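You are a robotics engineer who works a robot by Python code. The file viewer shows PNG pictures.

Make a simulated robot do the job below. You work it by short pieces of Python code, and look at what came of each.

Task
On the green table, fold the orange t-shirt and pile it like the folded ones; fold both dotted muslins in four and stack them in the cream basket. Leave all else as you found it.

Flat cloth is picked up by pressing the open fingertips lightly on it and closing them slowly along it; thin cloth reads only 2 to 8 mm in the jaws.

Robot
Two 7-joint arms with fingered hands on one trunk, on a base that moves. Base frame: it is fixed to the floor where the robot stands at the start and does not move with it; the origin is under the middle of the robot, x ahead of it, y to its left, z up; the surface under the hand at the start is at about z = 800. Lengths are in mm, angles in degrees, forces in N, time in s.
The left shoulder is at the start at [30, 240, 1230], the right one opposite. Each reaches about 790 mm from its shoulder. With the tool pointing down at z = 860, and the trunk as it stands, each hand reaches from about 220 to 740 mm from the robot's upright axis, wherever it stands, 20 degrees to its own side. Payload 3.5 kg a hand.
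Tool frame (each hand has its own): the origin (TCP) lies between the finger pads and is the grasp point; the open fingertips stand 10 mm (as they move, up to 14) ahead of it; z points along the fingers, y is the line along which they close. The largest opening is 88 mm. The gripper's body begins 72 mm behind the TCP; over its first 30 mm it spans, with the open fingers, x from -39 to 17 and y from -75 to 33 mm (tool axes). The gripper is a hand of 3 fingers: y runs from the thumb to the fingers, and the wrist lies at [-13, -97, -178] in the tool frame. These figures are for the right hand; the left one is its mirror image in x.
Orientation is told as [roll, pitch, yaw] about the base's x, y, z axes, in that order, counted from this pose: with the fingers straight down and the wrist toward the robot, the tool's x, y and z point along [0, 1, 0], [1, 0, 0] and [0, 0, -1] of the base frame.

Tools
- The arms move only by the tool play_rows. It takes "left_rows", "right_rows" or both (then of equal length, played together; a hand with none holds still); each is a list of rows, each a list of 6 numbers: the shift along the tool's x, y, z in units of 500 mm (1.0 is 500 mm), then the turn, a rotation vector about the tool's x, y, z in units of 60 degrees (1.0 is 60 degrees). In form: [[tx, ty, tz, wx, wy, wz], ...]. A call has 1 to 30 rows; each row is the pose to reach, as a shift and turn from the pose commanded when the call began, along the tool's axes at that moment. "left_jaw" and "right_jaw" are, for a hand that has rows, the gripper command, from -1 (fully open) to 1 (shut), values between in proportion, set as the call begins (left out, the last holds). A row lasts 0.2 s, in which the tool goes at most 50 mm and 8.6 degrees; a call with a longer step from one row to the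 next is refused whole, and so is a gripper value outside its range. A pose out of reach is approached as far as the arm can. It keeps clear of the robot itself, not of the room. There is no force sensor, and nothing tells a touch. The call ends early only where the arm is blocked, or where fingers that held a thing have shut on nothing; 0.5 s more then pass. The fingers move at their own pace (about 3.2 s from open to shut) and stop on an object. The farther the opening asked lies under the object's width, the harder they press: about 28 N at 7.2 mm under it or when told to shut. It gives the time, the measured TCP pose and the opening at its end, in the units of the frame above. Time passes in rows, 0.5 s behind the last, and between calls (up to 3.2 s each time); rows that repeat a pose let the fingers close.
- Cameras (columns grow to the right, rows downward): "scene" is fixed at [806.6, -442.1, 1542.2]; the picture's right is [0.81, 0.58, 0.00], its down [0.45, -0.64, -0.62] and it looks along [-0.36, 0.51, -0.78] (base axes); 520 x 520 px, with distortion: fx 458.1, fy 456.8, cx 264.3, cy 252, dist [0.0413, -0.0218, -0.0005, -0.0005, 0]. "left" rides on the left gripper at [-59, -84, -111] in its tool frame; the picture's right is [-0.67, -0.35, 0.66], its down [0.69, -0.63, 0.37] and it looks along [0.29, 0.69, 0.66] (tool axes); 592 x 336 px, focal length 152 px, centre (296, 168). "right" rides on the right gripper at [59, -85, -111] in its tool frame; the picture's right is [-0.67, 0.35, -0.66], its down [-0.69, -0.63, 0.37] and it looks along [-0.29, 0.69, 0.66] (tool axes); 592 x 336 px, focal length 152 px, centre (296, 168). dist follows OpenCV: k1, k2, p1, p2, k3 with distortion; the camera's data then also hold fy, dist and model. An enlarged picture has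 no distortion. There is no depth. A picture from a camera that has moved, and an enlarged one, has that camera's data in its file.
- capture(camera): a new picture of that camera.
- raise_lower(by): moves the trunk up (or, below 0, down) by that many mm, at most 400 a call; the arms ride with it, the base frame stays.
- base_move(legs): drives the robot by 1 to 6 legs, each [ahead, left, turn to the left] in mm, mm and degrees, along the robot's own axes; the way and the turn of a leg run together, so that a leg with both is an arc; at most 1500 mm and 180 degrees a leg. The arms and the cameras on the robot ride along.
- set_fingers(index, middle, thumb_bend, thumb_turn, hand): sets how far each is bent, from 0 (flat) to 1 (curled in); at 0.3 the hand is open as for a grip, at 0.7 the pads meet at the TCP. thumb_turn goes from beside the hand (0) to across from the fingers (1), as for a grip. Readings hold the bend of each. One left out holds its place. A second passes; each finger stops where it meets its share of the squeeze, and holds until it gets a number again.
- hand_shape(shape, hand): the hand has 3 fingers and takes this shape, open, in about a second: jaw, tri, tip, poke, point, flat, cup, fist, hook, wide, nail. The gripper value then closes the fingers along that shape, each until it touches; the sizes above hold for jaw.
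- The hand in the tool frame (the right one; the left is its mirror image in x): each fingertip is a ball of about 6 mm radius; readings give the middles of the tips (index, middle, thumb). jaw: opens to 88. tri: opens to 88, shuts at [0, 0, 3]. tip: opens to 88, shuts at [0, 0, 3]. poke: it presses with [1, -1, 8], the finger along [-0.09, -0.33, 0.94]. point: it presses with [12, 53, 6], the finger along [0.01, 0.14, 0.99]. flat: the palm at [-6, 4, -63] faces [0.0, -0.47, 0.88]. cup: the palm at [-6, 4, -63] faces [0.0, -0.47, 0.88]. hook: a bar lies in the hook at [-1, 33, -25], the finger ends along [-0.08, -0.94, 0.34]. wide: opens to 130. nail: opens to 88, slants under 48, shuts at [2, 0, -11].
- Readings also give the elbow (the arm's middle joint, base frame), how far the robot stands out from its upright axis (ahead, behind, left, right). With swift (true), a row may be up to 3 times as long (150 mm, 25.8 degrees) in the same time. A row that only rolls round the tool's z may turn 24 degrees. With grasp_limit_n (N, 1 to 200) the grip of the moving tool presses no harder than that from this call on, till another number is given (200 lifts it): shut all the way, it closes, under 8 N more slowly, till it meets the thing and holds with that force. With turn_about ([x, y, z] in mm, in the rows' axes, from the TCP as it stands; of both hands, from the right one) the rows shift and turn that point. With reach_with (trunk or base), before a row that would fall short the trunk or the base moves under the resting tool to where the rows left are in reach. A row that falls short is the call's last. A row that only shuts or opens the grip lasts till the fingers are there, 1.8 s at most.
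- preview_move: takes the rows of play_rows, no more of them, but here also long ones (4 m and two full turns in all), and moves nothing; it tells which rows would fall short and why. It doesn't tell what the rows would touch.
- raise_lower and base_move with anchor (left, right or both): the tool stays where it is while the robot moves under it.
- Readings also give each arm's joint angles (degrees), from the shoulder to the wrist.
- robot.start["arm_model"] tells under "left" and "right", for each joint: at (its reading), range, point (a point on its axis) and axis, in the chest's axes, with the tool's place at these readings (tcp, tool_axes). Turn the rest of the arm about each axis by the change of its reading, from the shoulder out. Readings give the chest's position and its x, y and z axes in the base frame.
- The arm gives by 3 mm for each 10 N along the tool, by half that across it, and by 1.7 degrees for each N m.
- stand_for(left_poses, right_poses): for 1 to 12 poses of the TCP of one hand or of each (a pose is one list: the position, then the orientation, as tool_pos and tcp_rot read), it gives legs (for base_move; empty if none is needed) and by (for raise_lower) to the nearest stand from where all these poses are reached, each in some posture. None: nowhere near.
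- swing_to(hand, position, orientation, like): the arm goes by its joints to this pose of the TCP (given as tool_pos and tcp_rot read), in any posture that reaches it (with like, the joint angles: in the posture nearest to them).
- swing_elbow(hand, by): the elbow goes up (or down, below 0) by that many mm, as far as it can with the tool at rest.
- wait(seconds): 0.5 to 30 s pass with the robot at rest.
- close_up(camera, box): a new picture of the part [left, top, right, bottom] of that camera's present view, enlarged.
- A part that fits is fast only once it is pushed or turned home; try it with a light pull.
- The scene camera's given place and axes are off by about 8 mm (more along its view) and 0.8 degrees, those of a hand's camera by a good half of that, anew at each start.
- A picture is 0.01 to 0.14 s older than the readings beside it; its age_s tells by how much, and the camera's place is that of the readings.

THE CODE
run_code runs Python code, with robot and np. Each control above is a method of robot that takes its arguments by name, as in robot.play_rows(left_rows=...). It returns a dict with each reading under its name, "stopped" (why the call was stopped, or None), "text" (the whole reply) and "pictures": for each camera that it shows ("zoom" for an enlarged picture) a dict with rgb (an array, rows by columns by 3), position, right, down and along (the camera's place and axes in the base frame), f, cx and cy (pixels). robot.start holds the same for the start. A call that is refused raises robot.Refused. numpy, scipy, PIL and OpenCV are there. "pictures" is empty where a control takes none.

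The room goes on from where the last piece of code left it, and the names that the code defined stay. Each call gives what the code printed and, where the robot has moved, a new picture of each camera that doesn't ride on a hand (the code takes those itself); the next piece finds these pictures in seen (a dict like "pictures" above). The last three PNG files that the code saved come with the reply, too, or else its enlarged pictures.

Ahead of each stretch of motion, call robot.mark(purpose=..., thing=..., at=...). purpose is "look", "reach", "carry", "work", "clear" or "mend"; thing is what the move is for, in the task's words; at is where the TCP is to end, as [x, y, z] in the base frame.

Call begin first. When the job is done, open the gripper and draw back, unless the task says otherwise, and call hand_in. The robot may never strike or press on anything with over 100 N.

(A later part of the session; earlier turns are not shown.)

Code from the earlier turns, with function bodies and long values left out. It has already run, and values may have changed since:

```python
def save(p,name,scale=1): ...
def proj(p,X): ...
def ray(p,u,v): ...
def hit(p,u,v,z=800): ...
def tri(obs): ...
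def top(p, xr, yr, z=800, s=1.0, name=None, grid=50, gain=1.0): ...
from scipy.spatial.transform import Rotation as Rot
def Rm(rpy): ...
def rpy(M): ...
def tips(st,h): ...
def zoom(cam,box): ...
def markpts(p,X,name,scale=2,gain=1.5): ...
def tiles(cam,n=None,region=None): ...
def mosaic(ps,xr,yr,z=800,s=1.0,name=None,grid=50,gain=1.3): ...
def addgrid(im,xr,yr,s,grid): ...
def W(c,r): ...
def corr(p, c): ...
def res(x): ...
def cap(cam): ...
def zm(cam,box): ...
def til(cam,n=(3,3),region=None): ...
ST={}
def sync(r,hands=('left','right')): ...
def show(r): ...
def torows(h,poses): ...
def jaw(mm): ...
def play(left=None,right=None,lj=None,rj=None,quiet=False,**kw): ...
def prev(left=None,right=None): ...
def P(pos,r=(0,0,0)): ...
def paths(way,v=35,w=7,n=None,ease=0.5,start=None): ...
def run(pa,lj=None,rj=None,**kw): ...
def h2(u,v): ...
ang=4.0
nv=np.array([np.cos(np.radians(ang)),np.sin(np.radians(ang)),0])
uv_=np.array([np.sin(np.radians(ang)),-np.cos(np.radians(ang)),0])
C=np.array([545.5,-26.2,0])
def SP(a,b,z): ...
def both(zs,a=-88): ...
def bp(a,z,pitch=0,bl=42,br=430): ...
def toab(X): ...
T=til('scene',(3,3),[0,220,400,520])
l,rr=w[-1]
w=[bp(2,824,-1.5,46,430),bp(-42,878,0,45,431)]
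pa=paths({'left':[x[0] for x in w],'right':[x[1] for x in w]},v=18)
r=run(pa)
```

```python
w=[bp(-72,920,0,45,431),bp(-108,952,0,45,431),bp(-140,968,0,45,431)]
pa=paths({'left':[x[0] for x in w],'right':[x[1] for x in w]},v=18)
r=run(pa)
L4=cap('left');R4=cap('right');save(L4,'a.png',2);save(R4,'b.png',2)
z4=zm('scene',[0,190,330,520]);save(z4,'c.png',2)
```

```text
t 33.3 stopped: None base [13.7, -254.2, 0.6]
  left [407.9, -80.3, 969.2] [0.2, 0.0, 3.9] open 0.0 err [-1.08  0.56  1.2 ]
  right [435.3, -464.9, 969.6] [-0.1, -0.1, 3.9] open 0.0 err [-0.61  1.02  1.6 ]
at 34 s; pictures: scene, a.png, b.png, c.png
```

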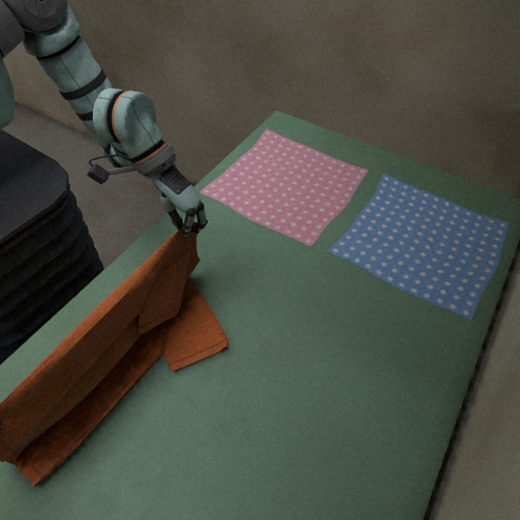

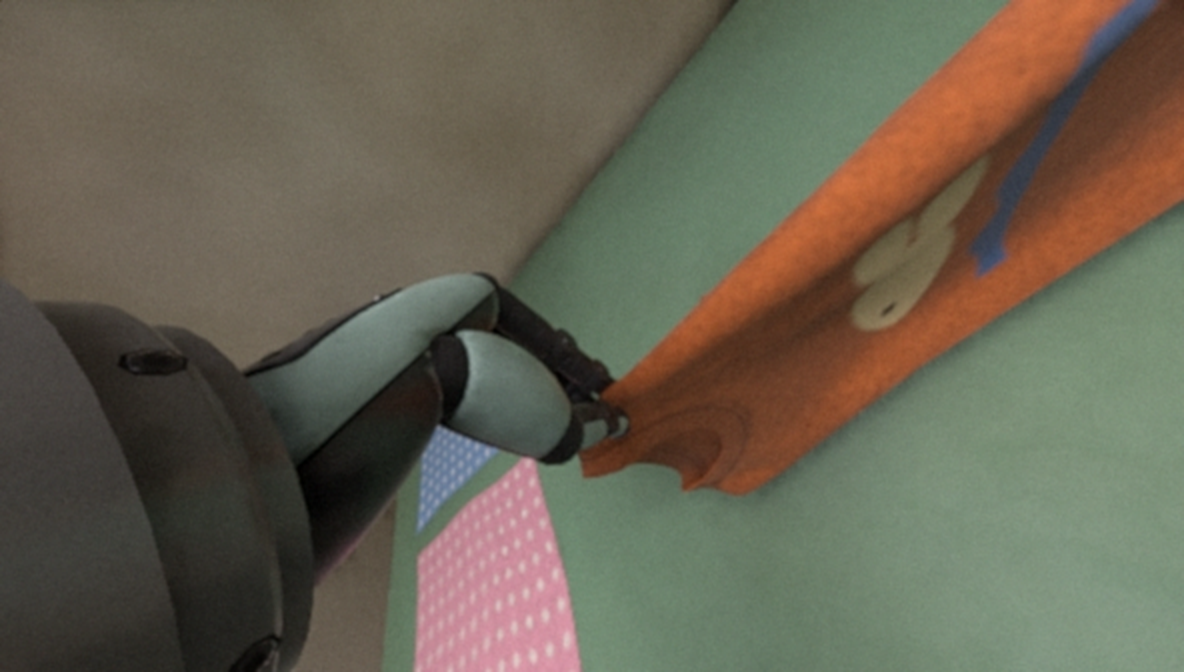

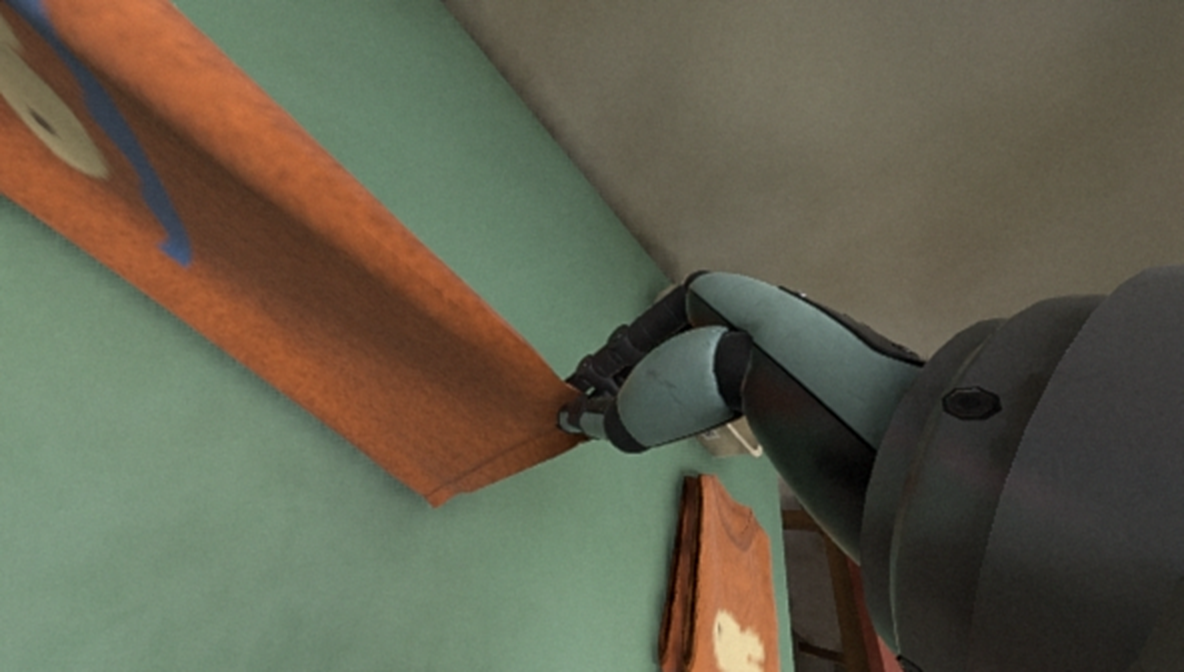

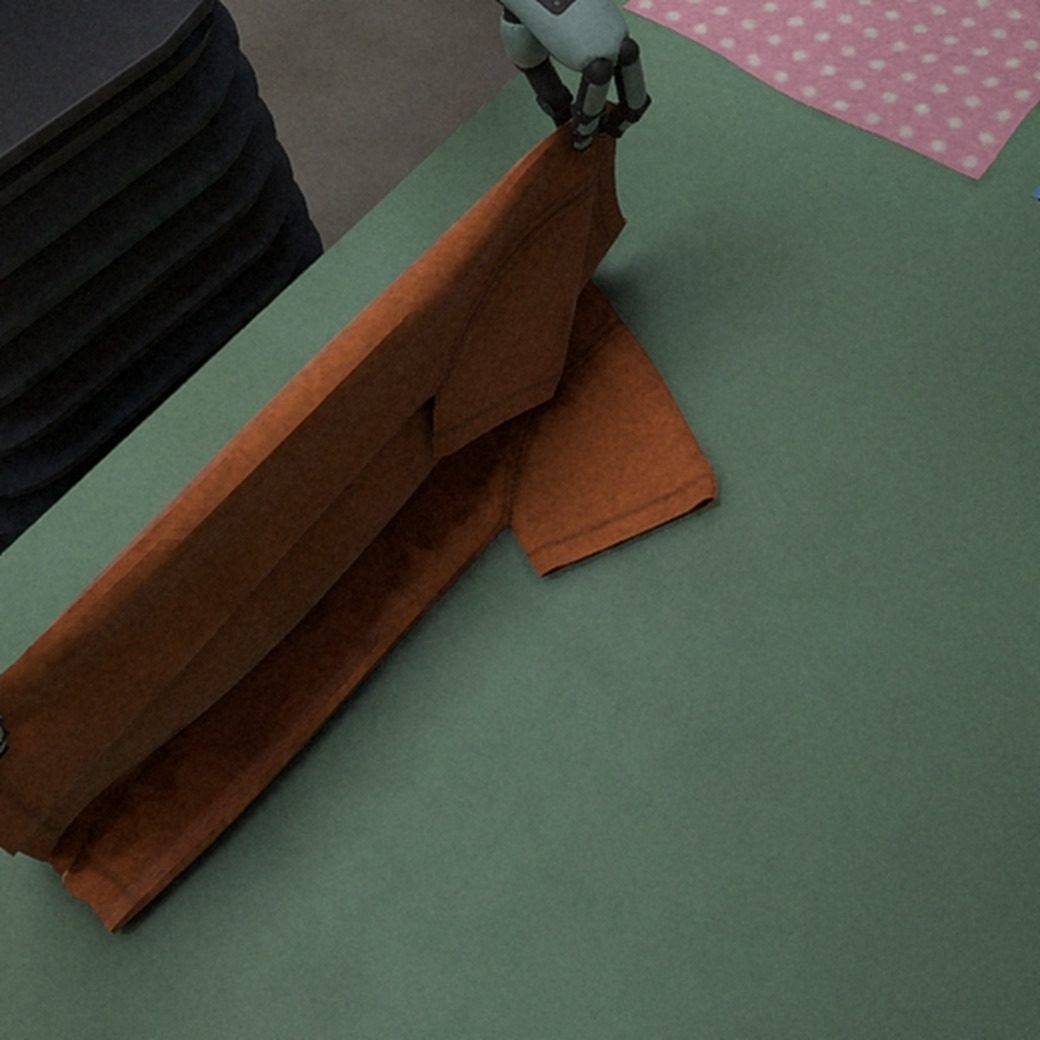

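```python
for n,p in [('armpit',(510,527)),('tip',(715,497)),('hemc',(118,930))]: print(n,toab(hit(z4,*h2(*p),804)))
for z in(810,820,830):print('fartip',toab(hit(z4,*h2(553,400),z)))
TR4=til('right',(2,2),[310,200,420,336])
zp4=zm('right',[310,200,420,336]);save(zp4,'a.png',2)
mosaic(TR4,(300,750),(-1000,-650),z=842,s=2.4,name='b.png',grid=20)
mosaic(TR4,(300,750),(-1000,-650),z=803,s=2.4,name='c.png',grid=20);
```

```text
armpit [-103.6   193.22  804.  ]
tip [-17.46 117.54 804.  ]
hemc [-125.85  448.68  804.  ]
fartip [-132.01  118.15  810.  ]
fartip [-127.    122.35  820.  ]
fartip [-122.    126.56  830.  ]
at 34 s; pictures: a.png, b.png, c.png
```

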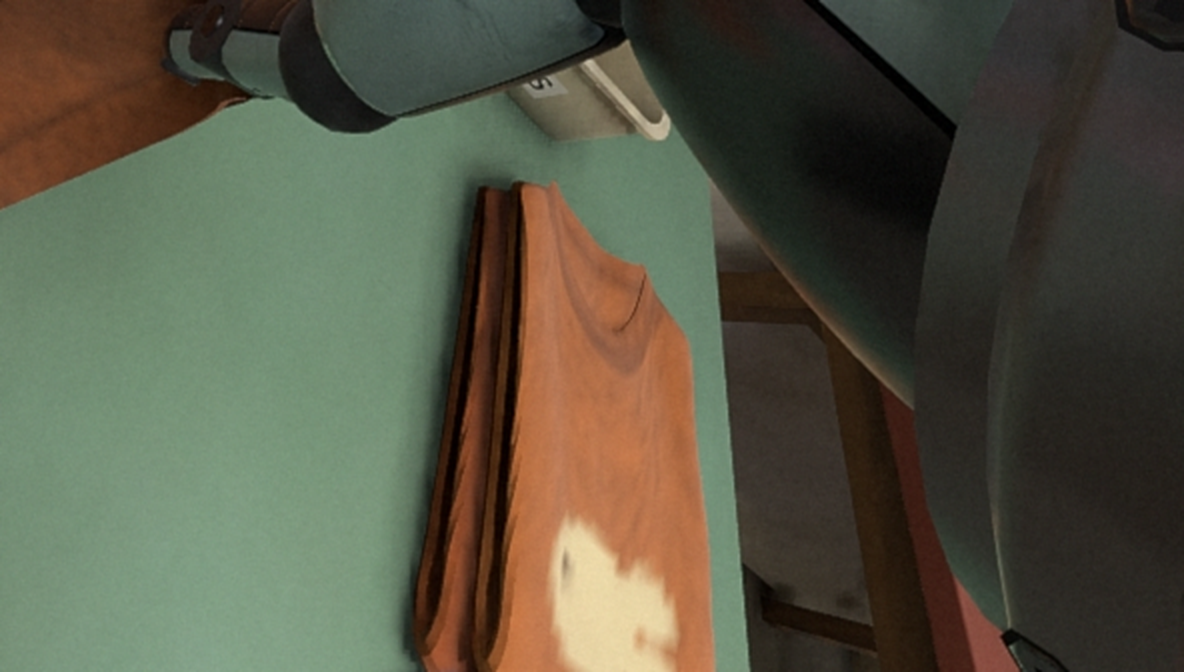

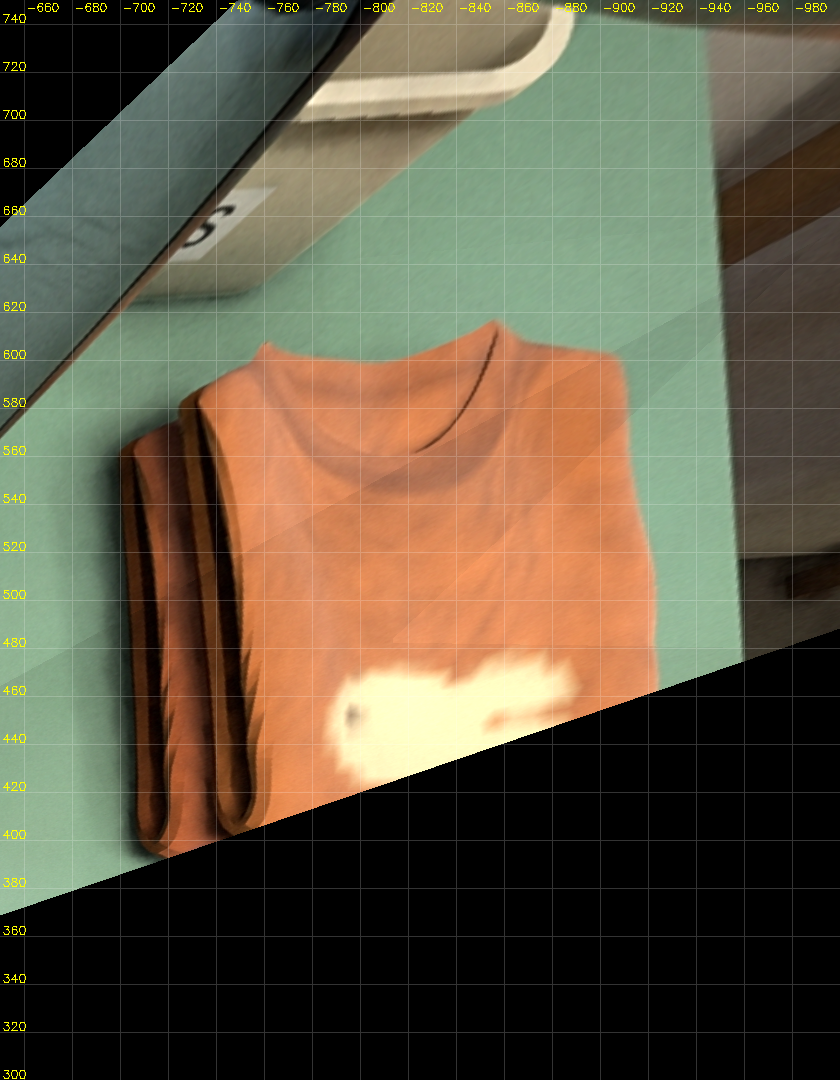

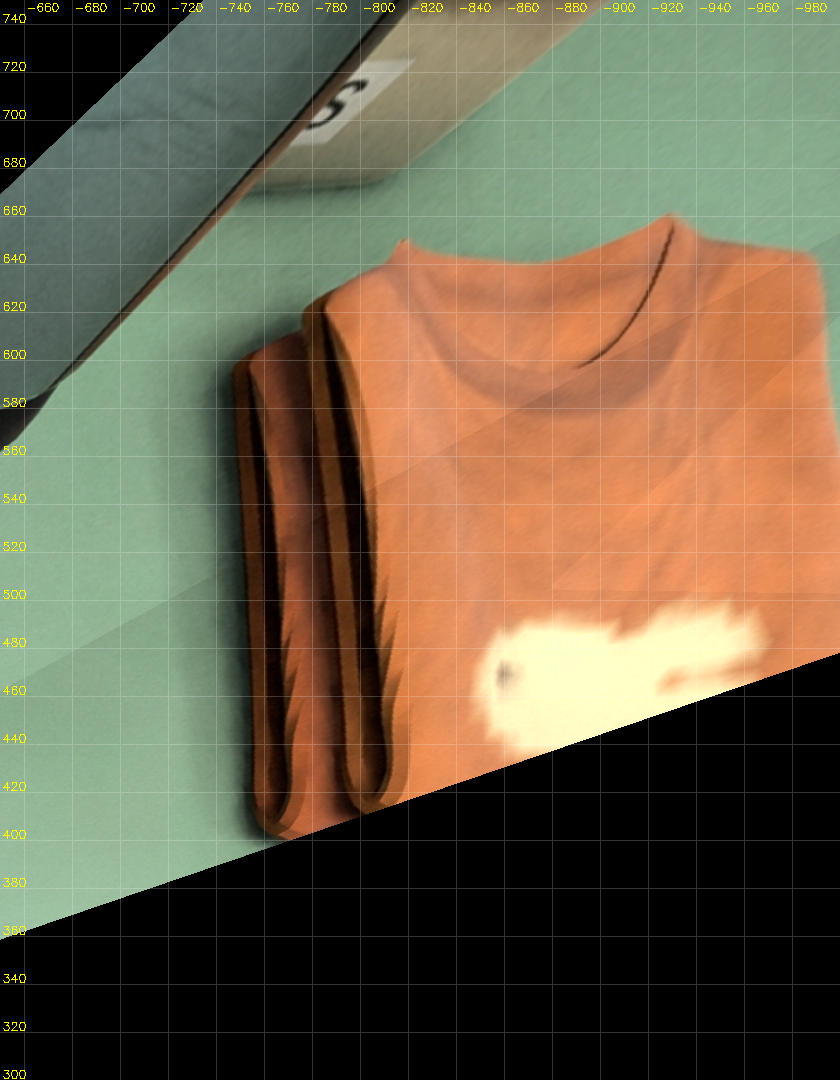

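```python
for z in (803,815):
    print(z,[toab(hit(L4,*h2(*p),z)) for p in[(745,493),(900,385),(1184,200)]],[toab(hit(R4,*h2(*p),z)) for p in[(0,192),(220,345),(433,505)]])
print('eye',toab(tri([(L4,*h2(888,309)),(R4,*h2(42,122))])[0]))
print('wave end',toab(tri([(L4,*h2(1000,258)),(R4,*h2(186,263))])[0]))
save(zm('scene',[0,380,110,500]),'a.png',2)
save(zm('scene',[110,230,250,380]),'b.png',2)
save(zm('right',[180,190,310,270]),'c.png',2)
```

```text
803 [array([-176.75,   33.41,  803.  ]), array([-175.68,  160.57,  803.  ]), array([-178.91,  312.03,  803.  ])] [array([-172.45,  161.11,  803.  ]), array([-174.97,  275.17,  803.  ]), array([-184.68,  443.2 ,  803.  ])]
815 [array([-178.73,   36.31,  815.  ]), array([-177.7 ,  157.93,  815.  ]), array([-180.79,  302.8 ,  815.  ])] [array([-174.69,  170.37,  815.  ]), array([-177.09,  279.44,  815.  ]), array([-186.38,  440.14,  815.  ])]
eye [-152.36  177.75  860.37]
wave end [-157.45  239.6   831.99]
at 34 s; pictures: a.png, b.png, c.png
```

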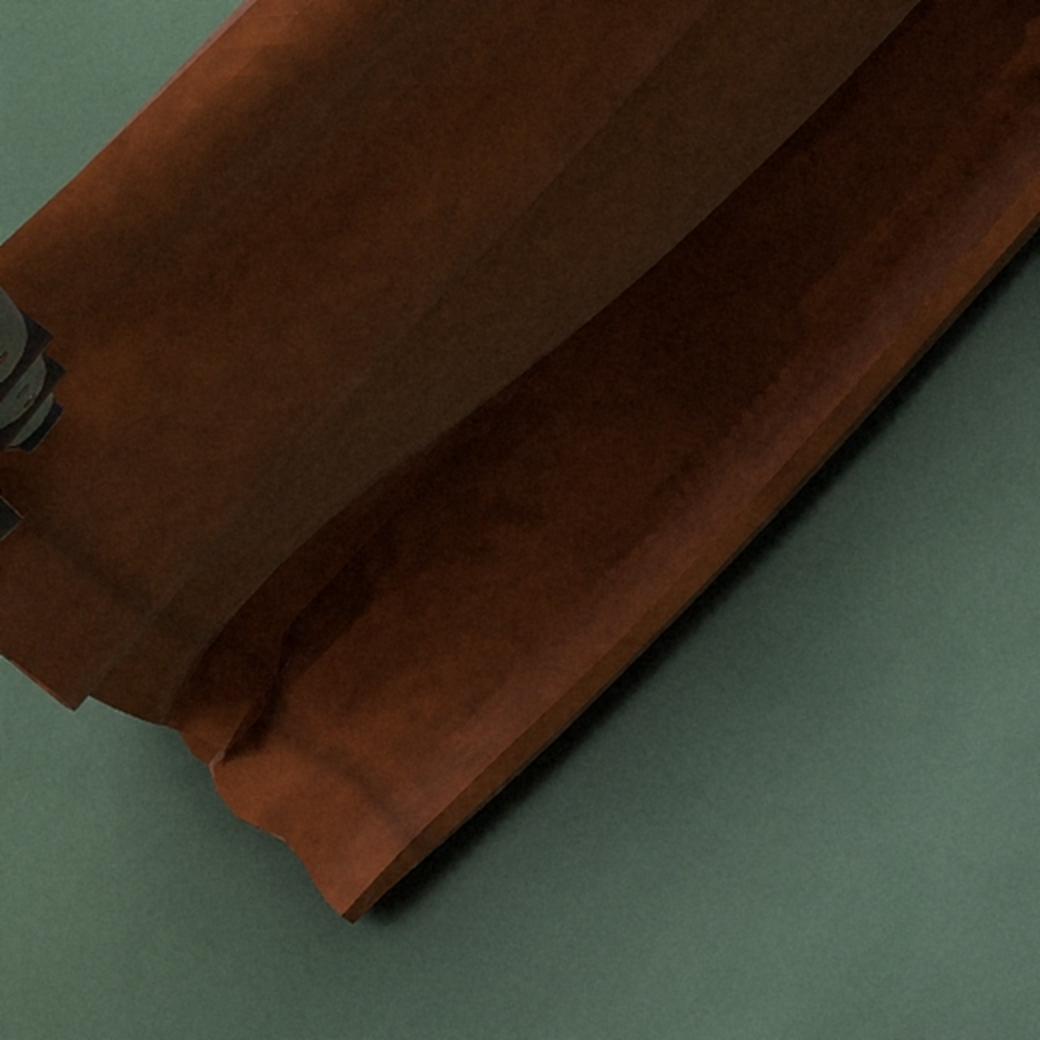

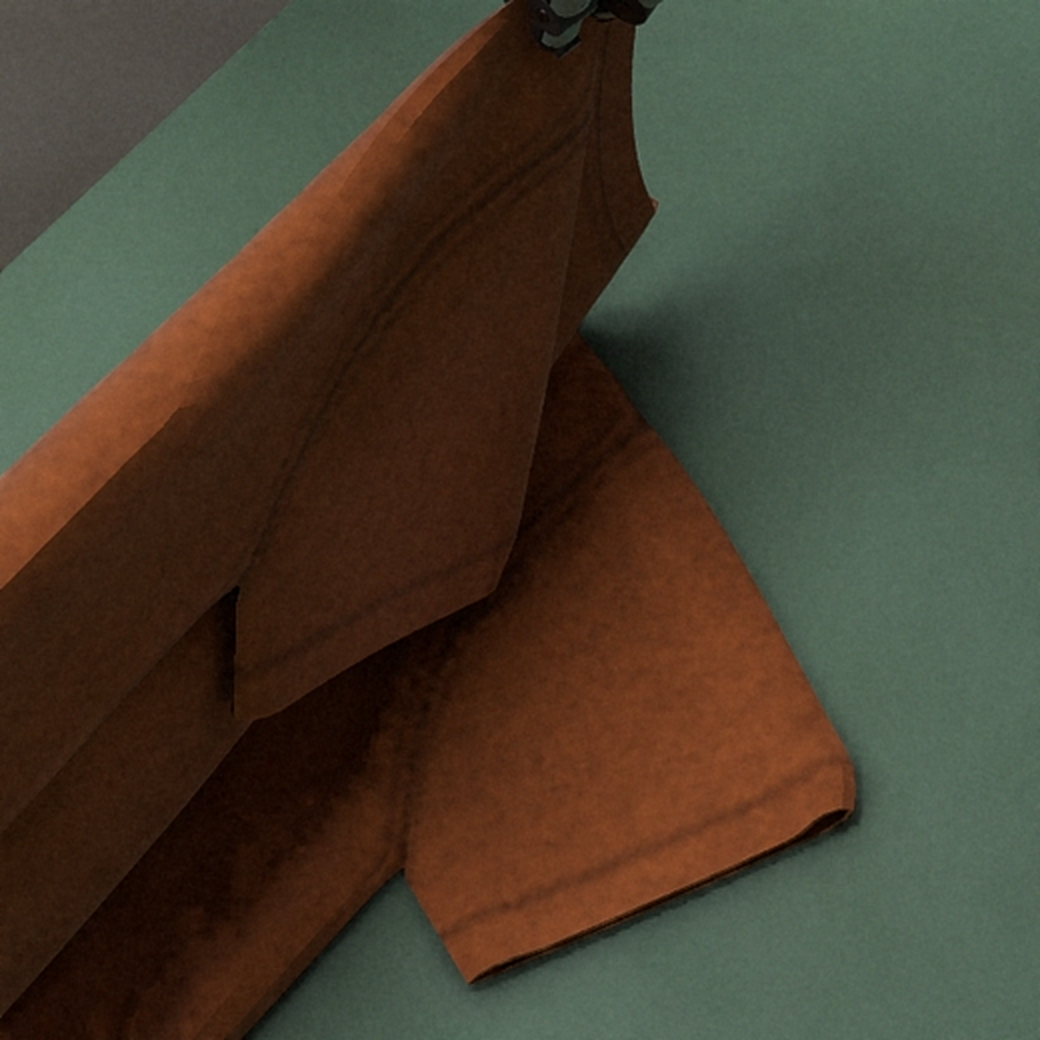

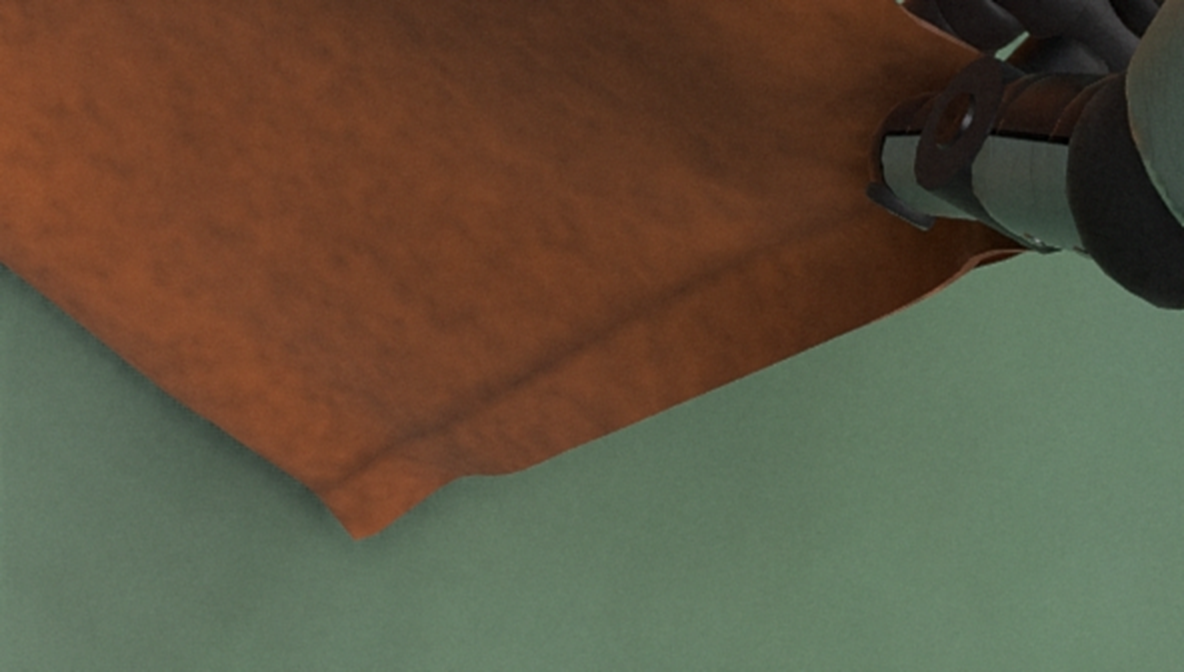

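```python
print([toab(hit(z4,*h2(*p),808)) for p in [(585,287),(500,385),(400,495),(300,610),(200,720),(120,805)]])
print('eye after',toab(hit(z4,*h2(526,498),808)),'before',toab(hit(z4,*h2(505,484),808)))
print('before edge',[toab(np.array(p)) for p in [(371,-80,808),(380,-200,808),(386,-300,808),(394,-430,808)]])
```

```text
[array([-167.79,   41.67,  808.  ]), array([-166.11,  125.78,  808.  ]), array([-166.61,  211.77,  808.  ]), array([-165.03,  290.87,  808.  ]), array([-165.53,  360.06,  808.  ]), array([-167.  ,  409.71,  808.  ])]
eye after [-105.62  175.88  808.  ] before [-121.25  175.28  808.  ]
before edge [array([-177.83,   41.5 ,  808.  ]), array([-177.22,  161.83,  808.  ]), array([-178.21,  262.01,  808.  ]), array([-179.3 ,  392.25,  808.  ])]
at 34 s; pictures: none, as the robot has not moved
```

```python
def bp2(al,ar,z,pitch,bl=45,br=431):
    return P(SP(al,bl,z),(0,pitch,ang)),P(SP(ar,br,z),(0,pitch,ang))
robot.mark(purpose='work',thing='orange t-shirt',at=[float(x) for x in SP(-41,45,821)])
w=[bp2(-170,-168,962,0),bp2(-182,-180,948,0),bp2(-150,-151,930,4),bp2(-100,-104,892,11),bp2(-60,-67,845,17),bp2(-41,-49,822,20)]
pa=paths({'left':[x[0] for x in w],'right':[x[1] for x in w]},v=15)
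txt=prev(**pa);print(len(pa['left']),txt)
if txt.startswith('every row'):
    r=run(pa)
    save(cap('left'),'a.png',2);save(cap('right'),'b.png',2)
    z5=zm('scene',[0,190,330,520]);save(z5,'c.png',2)
```

```text
19 every row is in reach
left fingertips at the last pose, as now bent (base frame): [[506.0, -79.0, 820.0], [507.0, -63.0, 820.0], [494.0, -74.0, 824.0]]
right fingertips at the last pose, as now bent (base frame): [[525.0, -454.0, 820.0], [526.0, -468.0, 819.0], [513.0, -460.0, 825.0]]
t 38.6 stopped: None base [13.7, -254.2, 0.6]
  left [506.7, -73.2, 822.7] [0.2, 20.0, 4.0] open 0.0 err [-1.04  0.75  0.7 ]
  right [526.2, -458.7, 823.3] [-0.2, 20.0, 4.0] open 0.0 err [-0.48  0.87  1.3 ]
at 39 s; pictures: scene, a.png, b.png, c.png
```

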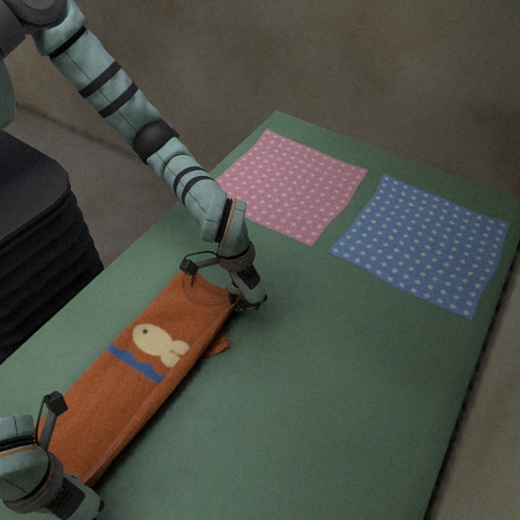

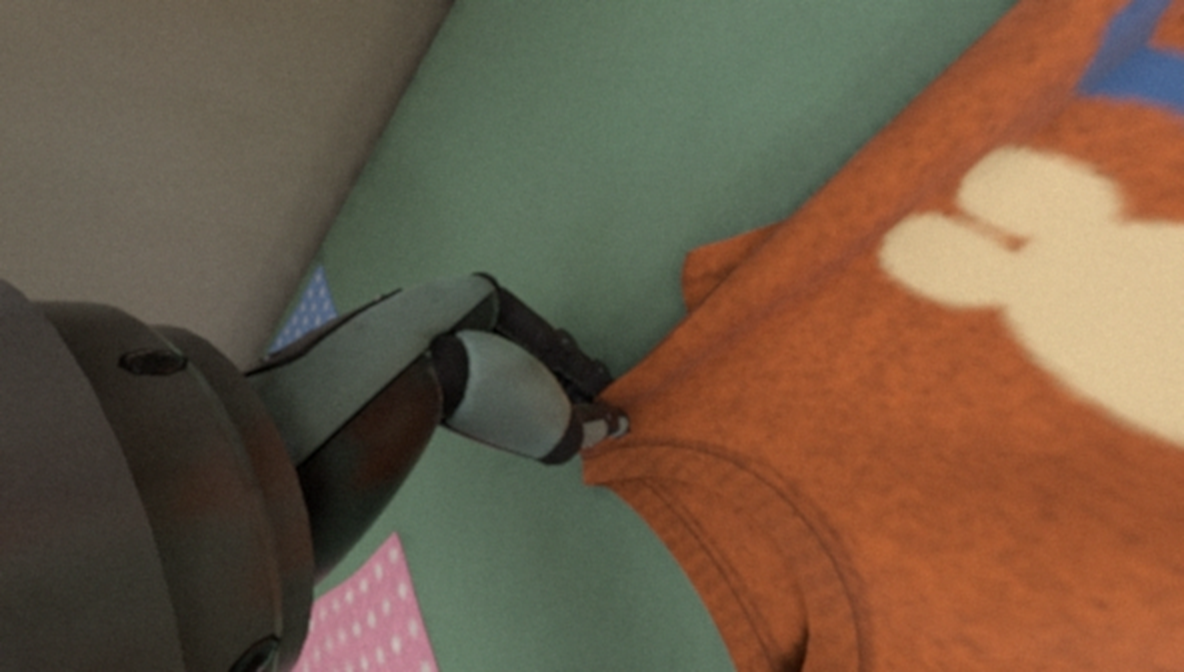

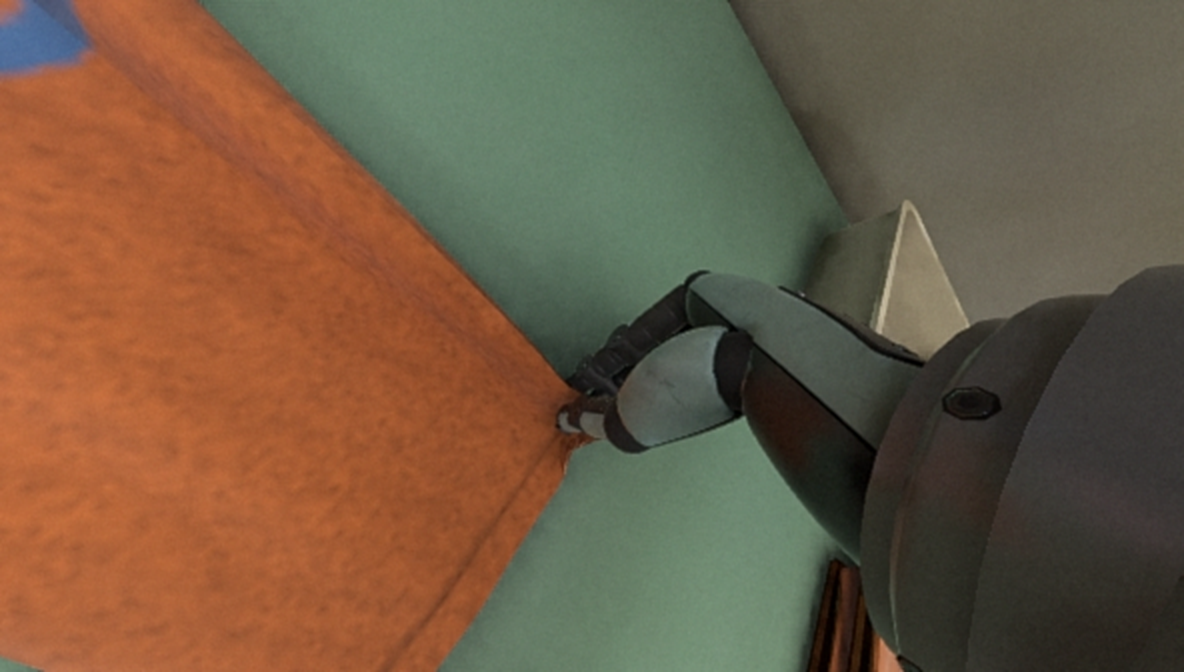

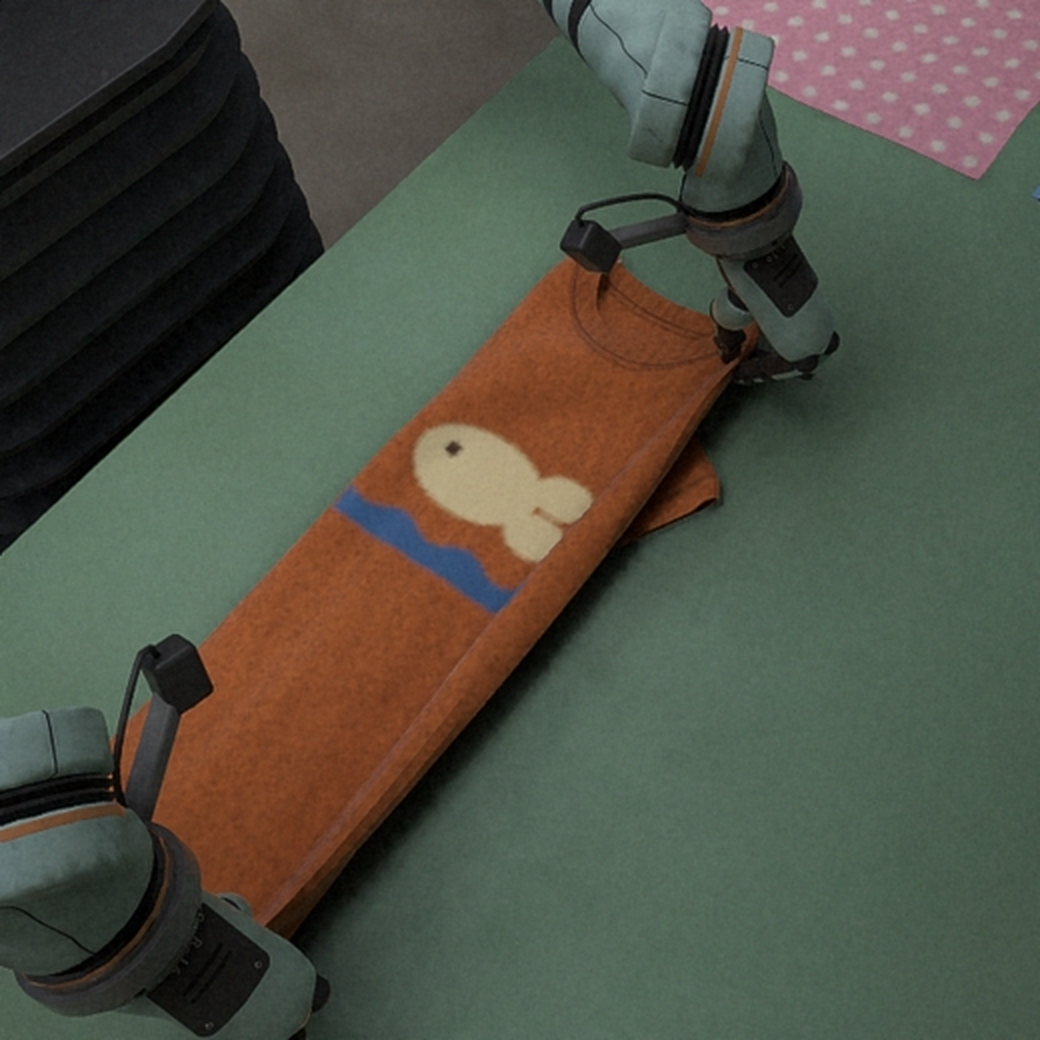

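```python
T=til('scene',(3,3),[0,220,300,520])
def mosab(ps,ar,br,z,s=2.2,name=None,grid=20,gain=1.5):
    # top view in shirt axes: up = a, right = b
    qs=[]
    M=np.stack([nv,-uv_,[0,0,1]],0)
    for p in ps:
        q=dict(p);q['position']=M@(p['position']-C)
        for k in('right','down','along'):q[k]=M@p[k]
        qs.append(q)
    return mosaic(qs,ar,(-br[1],-br[0]),z=z,s=s,name=name,grid=grid,gain=gain)
mosab(T,(-260,40),(-40,500),815,s=2.5,name='a.png');
```

```text
at 39 s; pictures: a.png
```

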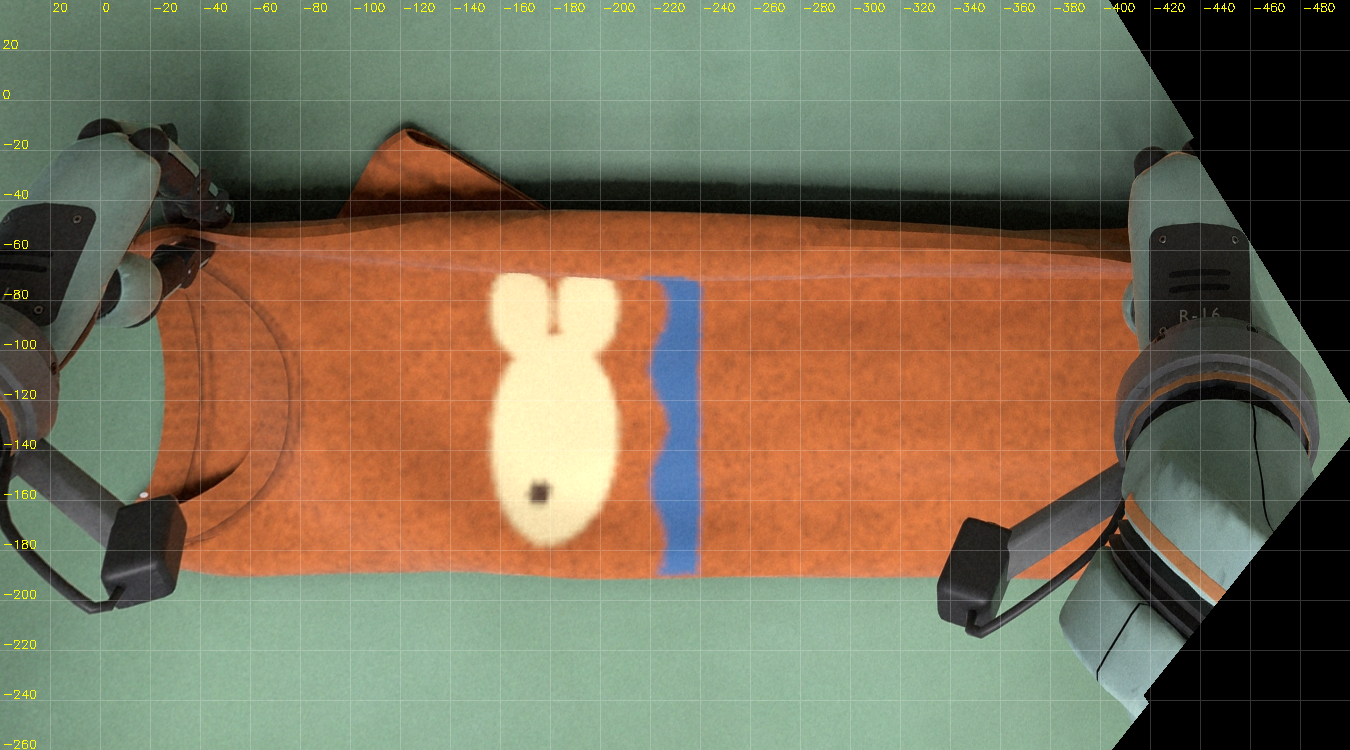

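```python
robot.mark(purpose='work',thing='orange t-shirt',at=[float(x) for x in SP(-8,45,821)])
w=[bp2(-27,-33,828,20),bp2(-8,-13,821,22)]
pa=paths({'left':[x[0] for x in w],'right':[x[1] for x in w]},v=9)
r=run(pa)
T=til('scene',(3,3),[0,220,300,520])
mosab(T,(-260,40),(-40,500),815,s=2.5,name='a.png');
```

```text
t 40.1 stopped: None base [13.7, -254.2, 0.6]
  left [539.8, -71.6, 822.2] [-0.2, 21.8, 3.9] open 0.0 err [-0.86  0.05  1.2 ]
  right [561.9, -456.2, 822.7] [-0.1, 21.9, 4.1] open 0.0 err [-0.7   0.86  1.7 ]
at 40 s; pictures: scene, a.png
```

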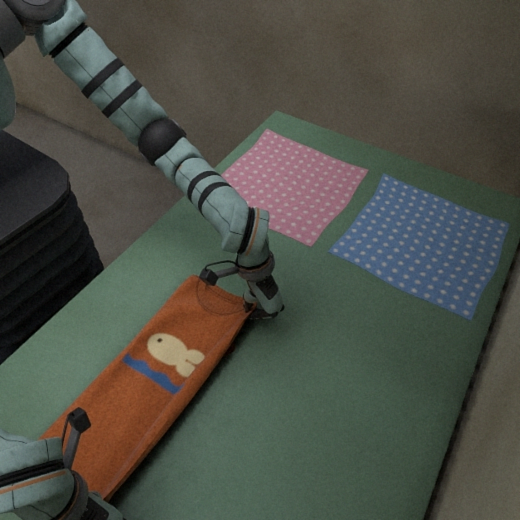

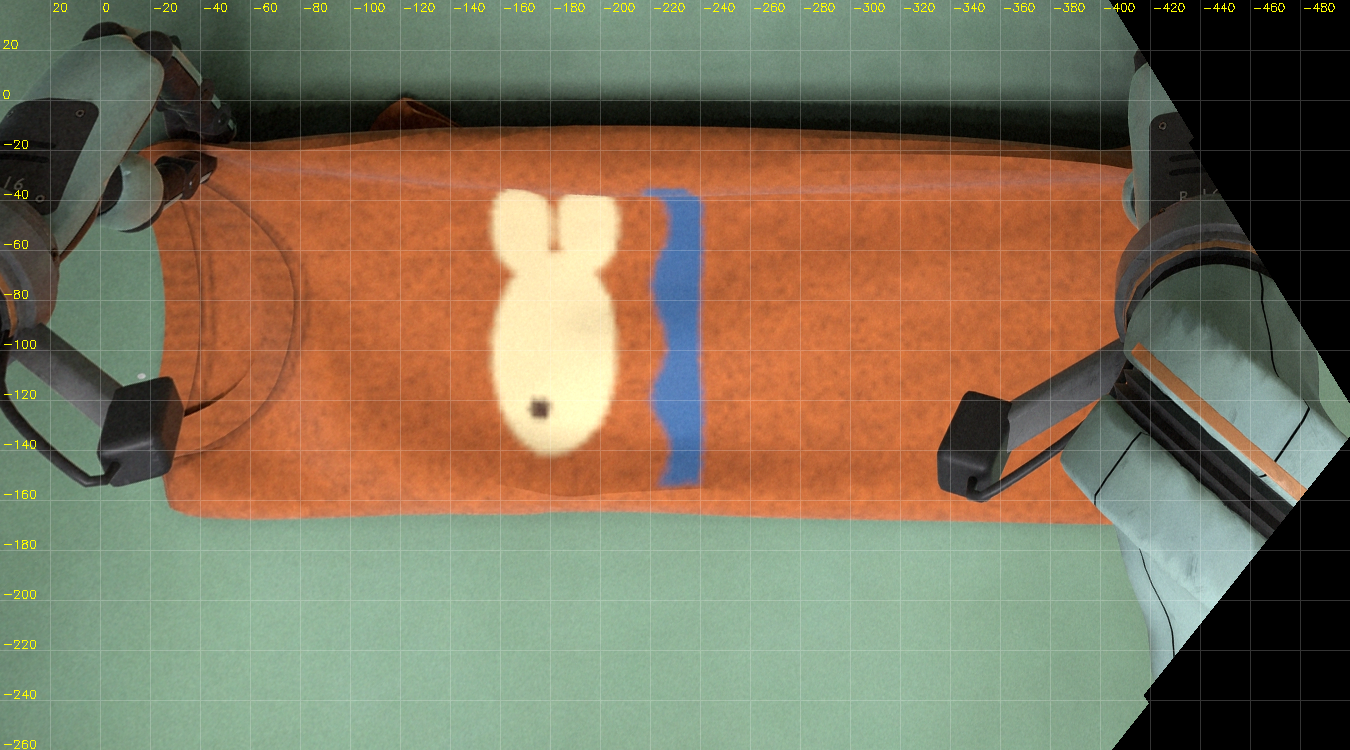

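```python
def shifted(pose,base):
    # pose as it would be seen from a base at (x,y,heading), mapped to the present base
    b0=np.array(ST['robot x, y, heading'])
    Rb=Rot.from_euler('z',b0[2]-base[2],degrees=True).as_matrix()
    return (Rb@(pose[0]-[base[0],base[1],0])+[b0[0],b0[1],0],Rb@pose[1])
def first(t): return ' | '.join(l for l in t.split('\n') if 'fingertips' not in l)
AL,AR,BM=-147,-16,237
for by in(-254,-330,-400):
  for yl,yr in[(69,119),(74,114),(-86,94),(-66,94)]:
    base=(14,by,0.6)
    L_=[P(SP(-20,45,880),(0,10,4)),P(SP(AL,BM-60,900),(0,0,yl)),P(SP(AL,BM,810),(0,0,yl))]
    R_=[P(SP(-20,430,880),(0,10,4)),P(SP(AR,BM+60,900),(0,0,yr)),P(SP(AR,BM,810),(0,0,yr))]
    L_.append(P(SP(AL,BM,1080),(0,0,yl)));R_.append(P(SP(AR,BM,1080),(0,0,yr)))
    for th in(30,60,90):
        c=SP((AL+AR)/2,BM,1080);Rz=Rot.from_euler('z',-th,degrees=True).as_matrix()
        c2=c+np.array([0,by-c[1],0])*th/90
        L_.append((c2+Rz@(L_[3][0]-c),Rz@L_[3][1]));R_.append((c2+Rz@(R_[3][0]-c),Rz@R_[3][1]))
    print(by,yl,yr,first(prev(left=[shifted(p,base) for p in L_],right=[shifted(p,base) for p in R_])))
```

```text
-254 69 119 left hand would fall short: row 2, 3, 4, 5, 6, 7 (row 2: the arm would meet the robot's body; short by 44.0 mm and 15.0 degrees; another posture of the arm reaches the last pose; with reach_with the robot looks for a place from which the rows are in reach) | right hand would fall short: row 3, 4 (row 3: the arm is stretched; short by 59.0 mm and 0.0 degrees; another posture of the arm reaches the last pose; with reach_with the robot looks for a place from which the rows are in reach)
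-254 74 114 left hand would fall short: row 2, 3, 4, 5, 6, 7 (row 2: the arm would meet the robot's body; short by 50.0 mm and 19.0 degrees; another posture of the arm reaches the last pose; with reach_with the robot looks for a place from which the rows are in reach) | right hand would fall short: row 3 (row 3: the arm is stretched; short by 39.0 mm and 0.0 degrees; another posture of the arm reaches the last pose; with reach_with the robot looks for a place from which the rows are in reach)
-254 -86 94 every row is in reach
-254 -66 94 left hand would fall short: row 7 (row 7: joint 5 at its end (1 is at the shoulder); short by 5.0 mm and 5.0 degrees; another posture of the arm reaches the last pose; with reach_with the robot looks for a place from which the rows are in reach)
-330 69 119 left hand would fall short: row 2, 3, 4, 5, 6, 7 (row 2: the arm would meet the robot's body; short by 26.0 mm and 10.0 degrees; another posture of the arm reaches the last pose; with reach_with the robot looks for a place from which the rows are in reach) | right hand would fall short: row 3, 4 (row 3: the arm is stretched; short by 105.0 mm and 1.0 degrees; another posture of the arm reaches the last pose; with reach_with the robot looks for a place from which the rows are in reach)
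-330 74 114 left hand would fall short: row 2, 3, 4, 5, 6, 7 (row 2: the arm would meet the robot's body; short by 31.0 mm and 11.0 degrees; another posture of the arm reaches the last pose; with reach_with the robot looks for a place from which the rows are in reach) | right hand would fall short: row 3, 4 (row 3: the arm is stretched; short by 88.0 mm and 0.0 degrees; another posture of the arm reaches the last pose; with reach_with the robot looks for a place from which the rows are in reach)
-330 -86 94 right hand would fall short: row 3 (row 3: the arm is stretched; short by 17.0 mm and 0.0 degrees; another posture of the arm reaches the last pose; with reach_with the robot looks for a place from which the rows are in reach)
-330 -66 94 left hand would fall short: row 7 (row 7: joint 5 at its end (1 is at the shoulder); short by 6.0 mm and 6.0 degrees; another posture of the arm reaches the last pose; with reach_with the robot looks for a place from which the rows are in reach) | right hand would fall short: row 3 (row 3: the arm is stretched; short by 17.0 mm and 0.0 degrees; another posture of the arm reaches the last pose; with reach_with the robot looks for a place from which the rows are in reach)
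-400 69 119 left hand would fall short: row 4, 5, 6, 7 (row 4: the arm would meet the robot's body; short by 207.0 mm and 0.0 degrees; another posture of the arm reaches the last pose; with reach_with the robot looks for a place from which the rows are in reach) | right hand would fall short: row 2, 3, 4 (row 2: the arm is stretched; short by 17.0 mm and 14.0 degrees; another posture of the arm reaches the last pose; with reach_with the robot looks for a place from which the rows are in reach)
-400 74 114 left hand would fall short: row 2, 4, 5, 6, 7 (row 2: the arm would meet the robot's body; short by 11.0 mm and 4.0 degrees; another posture of the arm reaches the last pose; with reach_with the robot looks for a place from which the rows are in reach) | right hand would fall short: row 2, 3, 4 (row 2: the arm is stretched; short by 11.0 mm and 8.0 degrees; another posture of the arm reaches the last pose; with reach_with the robot looks for a place from which the rows are in reach)
-400 -86 94 left hand would fall short: row 7 (row 7: joint 5 at its end (1 is at the shoulder); short by 40.0 mm and 27.0 degrees; another posture of the arm reaches the last pose; with reach_with the robot looks for a place from which the rows are in reach) | right hand would fall short: row 3, 4 (row 3: the arm is stretched; short by 71.0 mm and 0.0 degrees; another posture of the arm reaches the last pose; with reach_with the robot looks for a place from which the rows are in reach)
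-400 -66 94 left hand would fall short: row 7 (row 7: joint 5 at its end (1 is at the shoulder); short by 9.0 mm and 6.0 degrees; another posture of the arm reaches the last pose; with reach_with the robot looks for a place from which the rows are in reach) | right hand would fall short: row 3, 4 (row 3: the arm is stretched; short by 71.0 mm and 0.0 degrees; another posture of the arm reaches the last pose; with reach_with the robot looks for a place from which the rows are in reach)
at 40 s; pictures: scene
```

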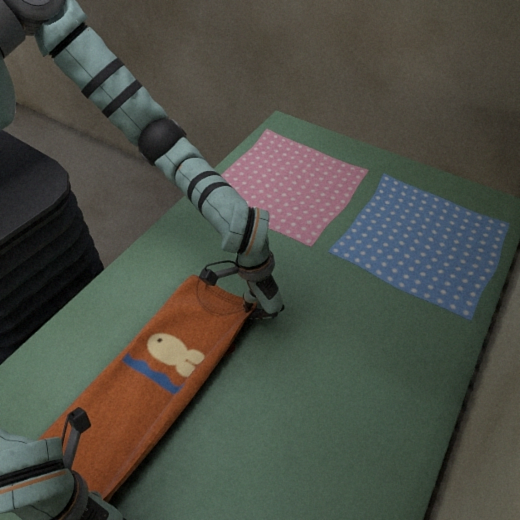

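```python
def Ry(d): return Rot.from_euler('y',d,degrees=True).as_matrix()
def Rz_(d): return Rot.from_euler('z',d,degrees=True).as_matrix()
def pair(c,th,half,tl,tr,yl=0,yr=0):
    # c: middle between the hands; th: heading of the strip's collar direction; tl/tr: tilt, fingers toward the collar
    Z=Rz_(th);c=np.array(c,float)
    return (c+Z@[0,half,0],Z@Ry(-tl)@Rm((0,0,180+yl))),(c-Z@[0,half,0],Z@Ry(-tr)@Rm((0,0,yr)))
c0=SP(-82,237,810)
for by in(-740,-800,-860):
  for tl in(15,25):
    seq=[pair(c0+[0,0,80],94,66,0,0),pair(c0,94,66,0,0),pair(c0+[0,0,275],94,66,0,0)]
    L_=[P(SP(-20,45,880),(0,10,4))]+[s[0] for s in seq];R_=[P(SP(-20,430,880),(0,10,4))]+[s[1] for s in seq]
    base=(30,by,0.6)
    cf=np.array([595,-828,1085.]);cfl=shifted((cf,np.eye(3)),base)[0]
    for f in(1/3,2/3,1):
        l,rr=pair(c0+[0,0,275]+f*(cfl-c0-[0,0,275]),94-90*f,66,tl*f,0);L_.append(l);R_.append(rr)
    for c,t in[((570,-830,1035),5),((500,-835,965),12),((420,-841,868),20)]:
        l,rr=pair(c,4,66,tl,t);L_.append(shifted(l,base));R_.append(shifted(rr,base))
    print(by,tl,first(prev(left=L_,right=R_)))
```

```text
-740 15 left hand would fall short: row 7, 8 (row 7: the arm is stretched; short by 34.0 mm and 16.0 degrees; another posture of the arm reaches the last pose; with reach_with the robot looks for a place from which the rows are in reach)
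-740 25 left hand would fall short: row 7 (row 7: the arm is stretched; short by 6.0 mm and 2.0 degrees; another posture of the arm reaches the last pose; with reach_with the robot looks for a place from which the rows are in reach)
-800 15 left hand would fall short: row 7 (row 7: the arm is stretched; short by 13.0 mm and 6.0 degrees; another posture of the arm reaches the last pose; with reach_with the robot looks for a place from which the rows are in reach)
-800 25 every row is in reach
-860 15 every row is in reach
-860 25 every row is in reach
at 40 s; pictures: scene
```

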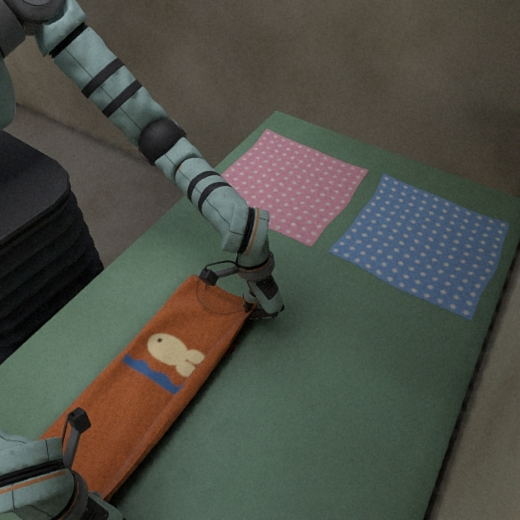

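```python
robot.mark(purpose='clear',thing='orange t-shirt',at=[float(x) for x in SP(-3,45,866)])
w=[bp2(-8,-13,z,22) for z in(821,821,821.5,822,823)]+[bp2(-5,-10,831,21),bp2(-2,-7,847,18),bp2(-5,-8,867,14)]
r=play(left=[x[0] for x in w],right=[x[1] for x in w],lj=jaw(50),rj=jaw(50))
T=til('scene',(3,3),[0,220,300,520])
mosab(T,(-260,40),(-40,500),815,s=2.5,name='a.png');
save(cap('left'),'b.png',2);save(cap('right'),'c.png',2)
```

```text
t 43.0 stopped: None base [13.7, -254.2, 0.6]
  left [542.0, -70.9, 868.2] [-0.1, 14.0, 4.0] open 48.7 err [-1.65  0.54  1.2 ]
  right [566.4, -456.2, 869.1] [-0.2, 13.9, 4.0] open 49.1 err [-1.18  0.51  2.1 ]
at 43 s; pictures: scene, a.png, b.png, c.png
```

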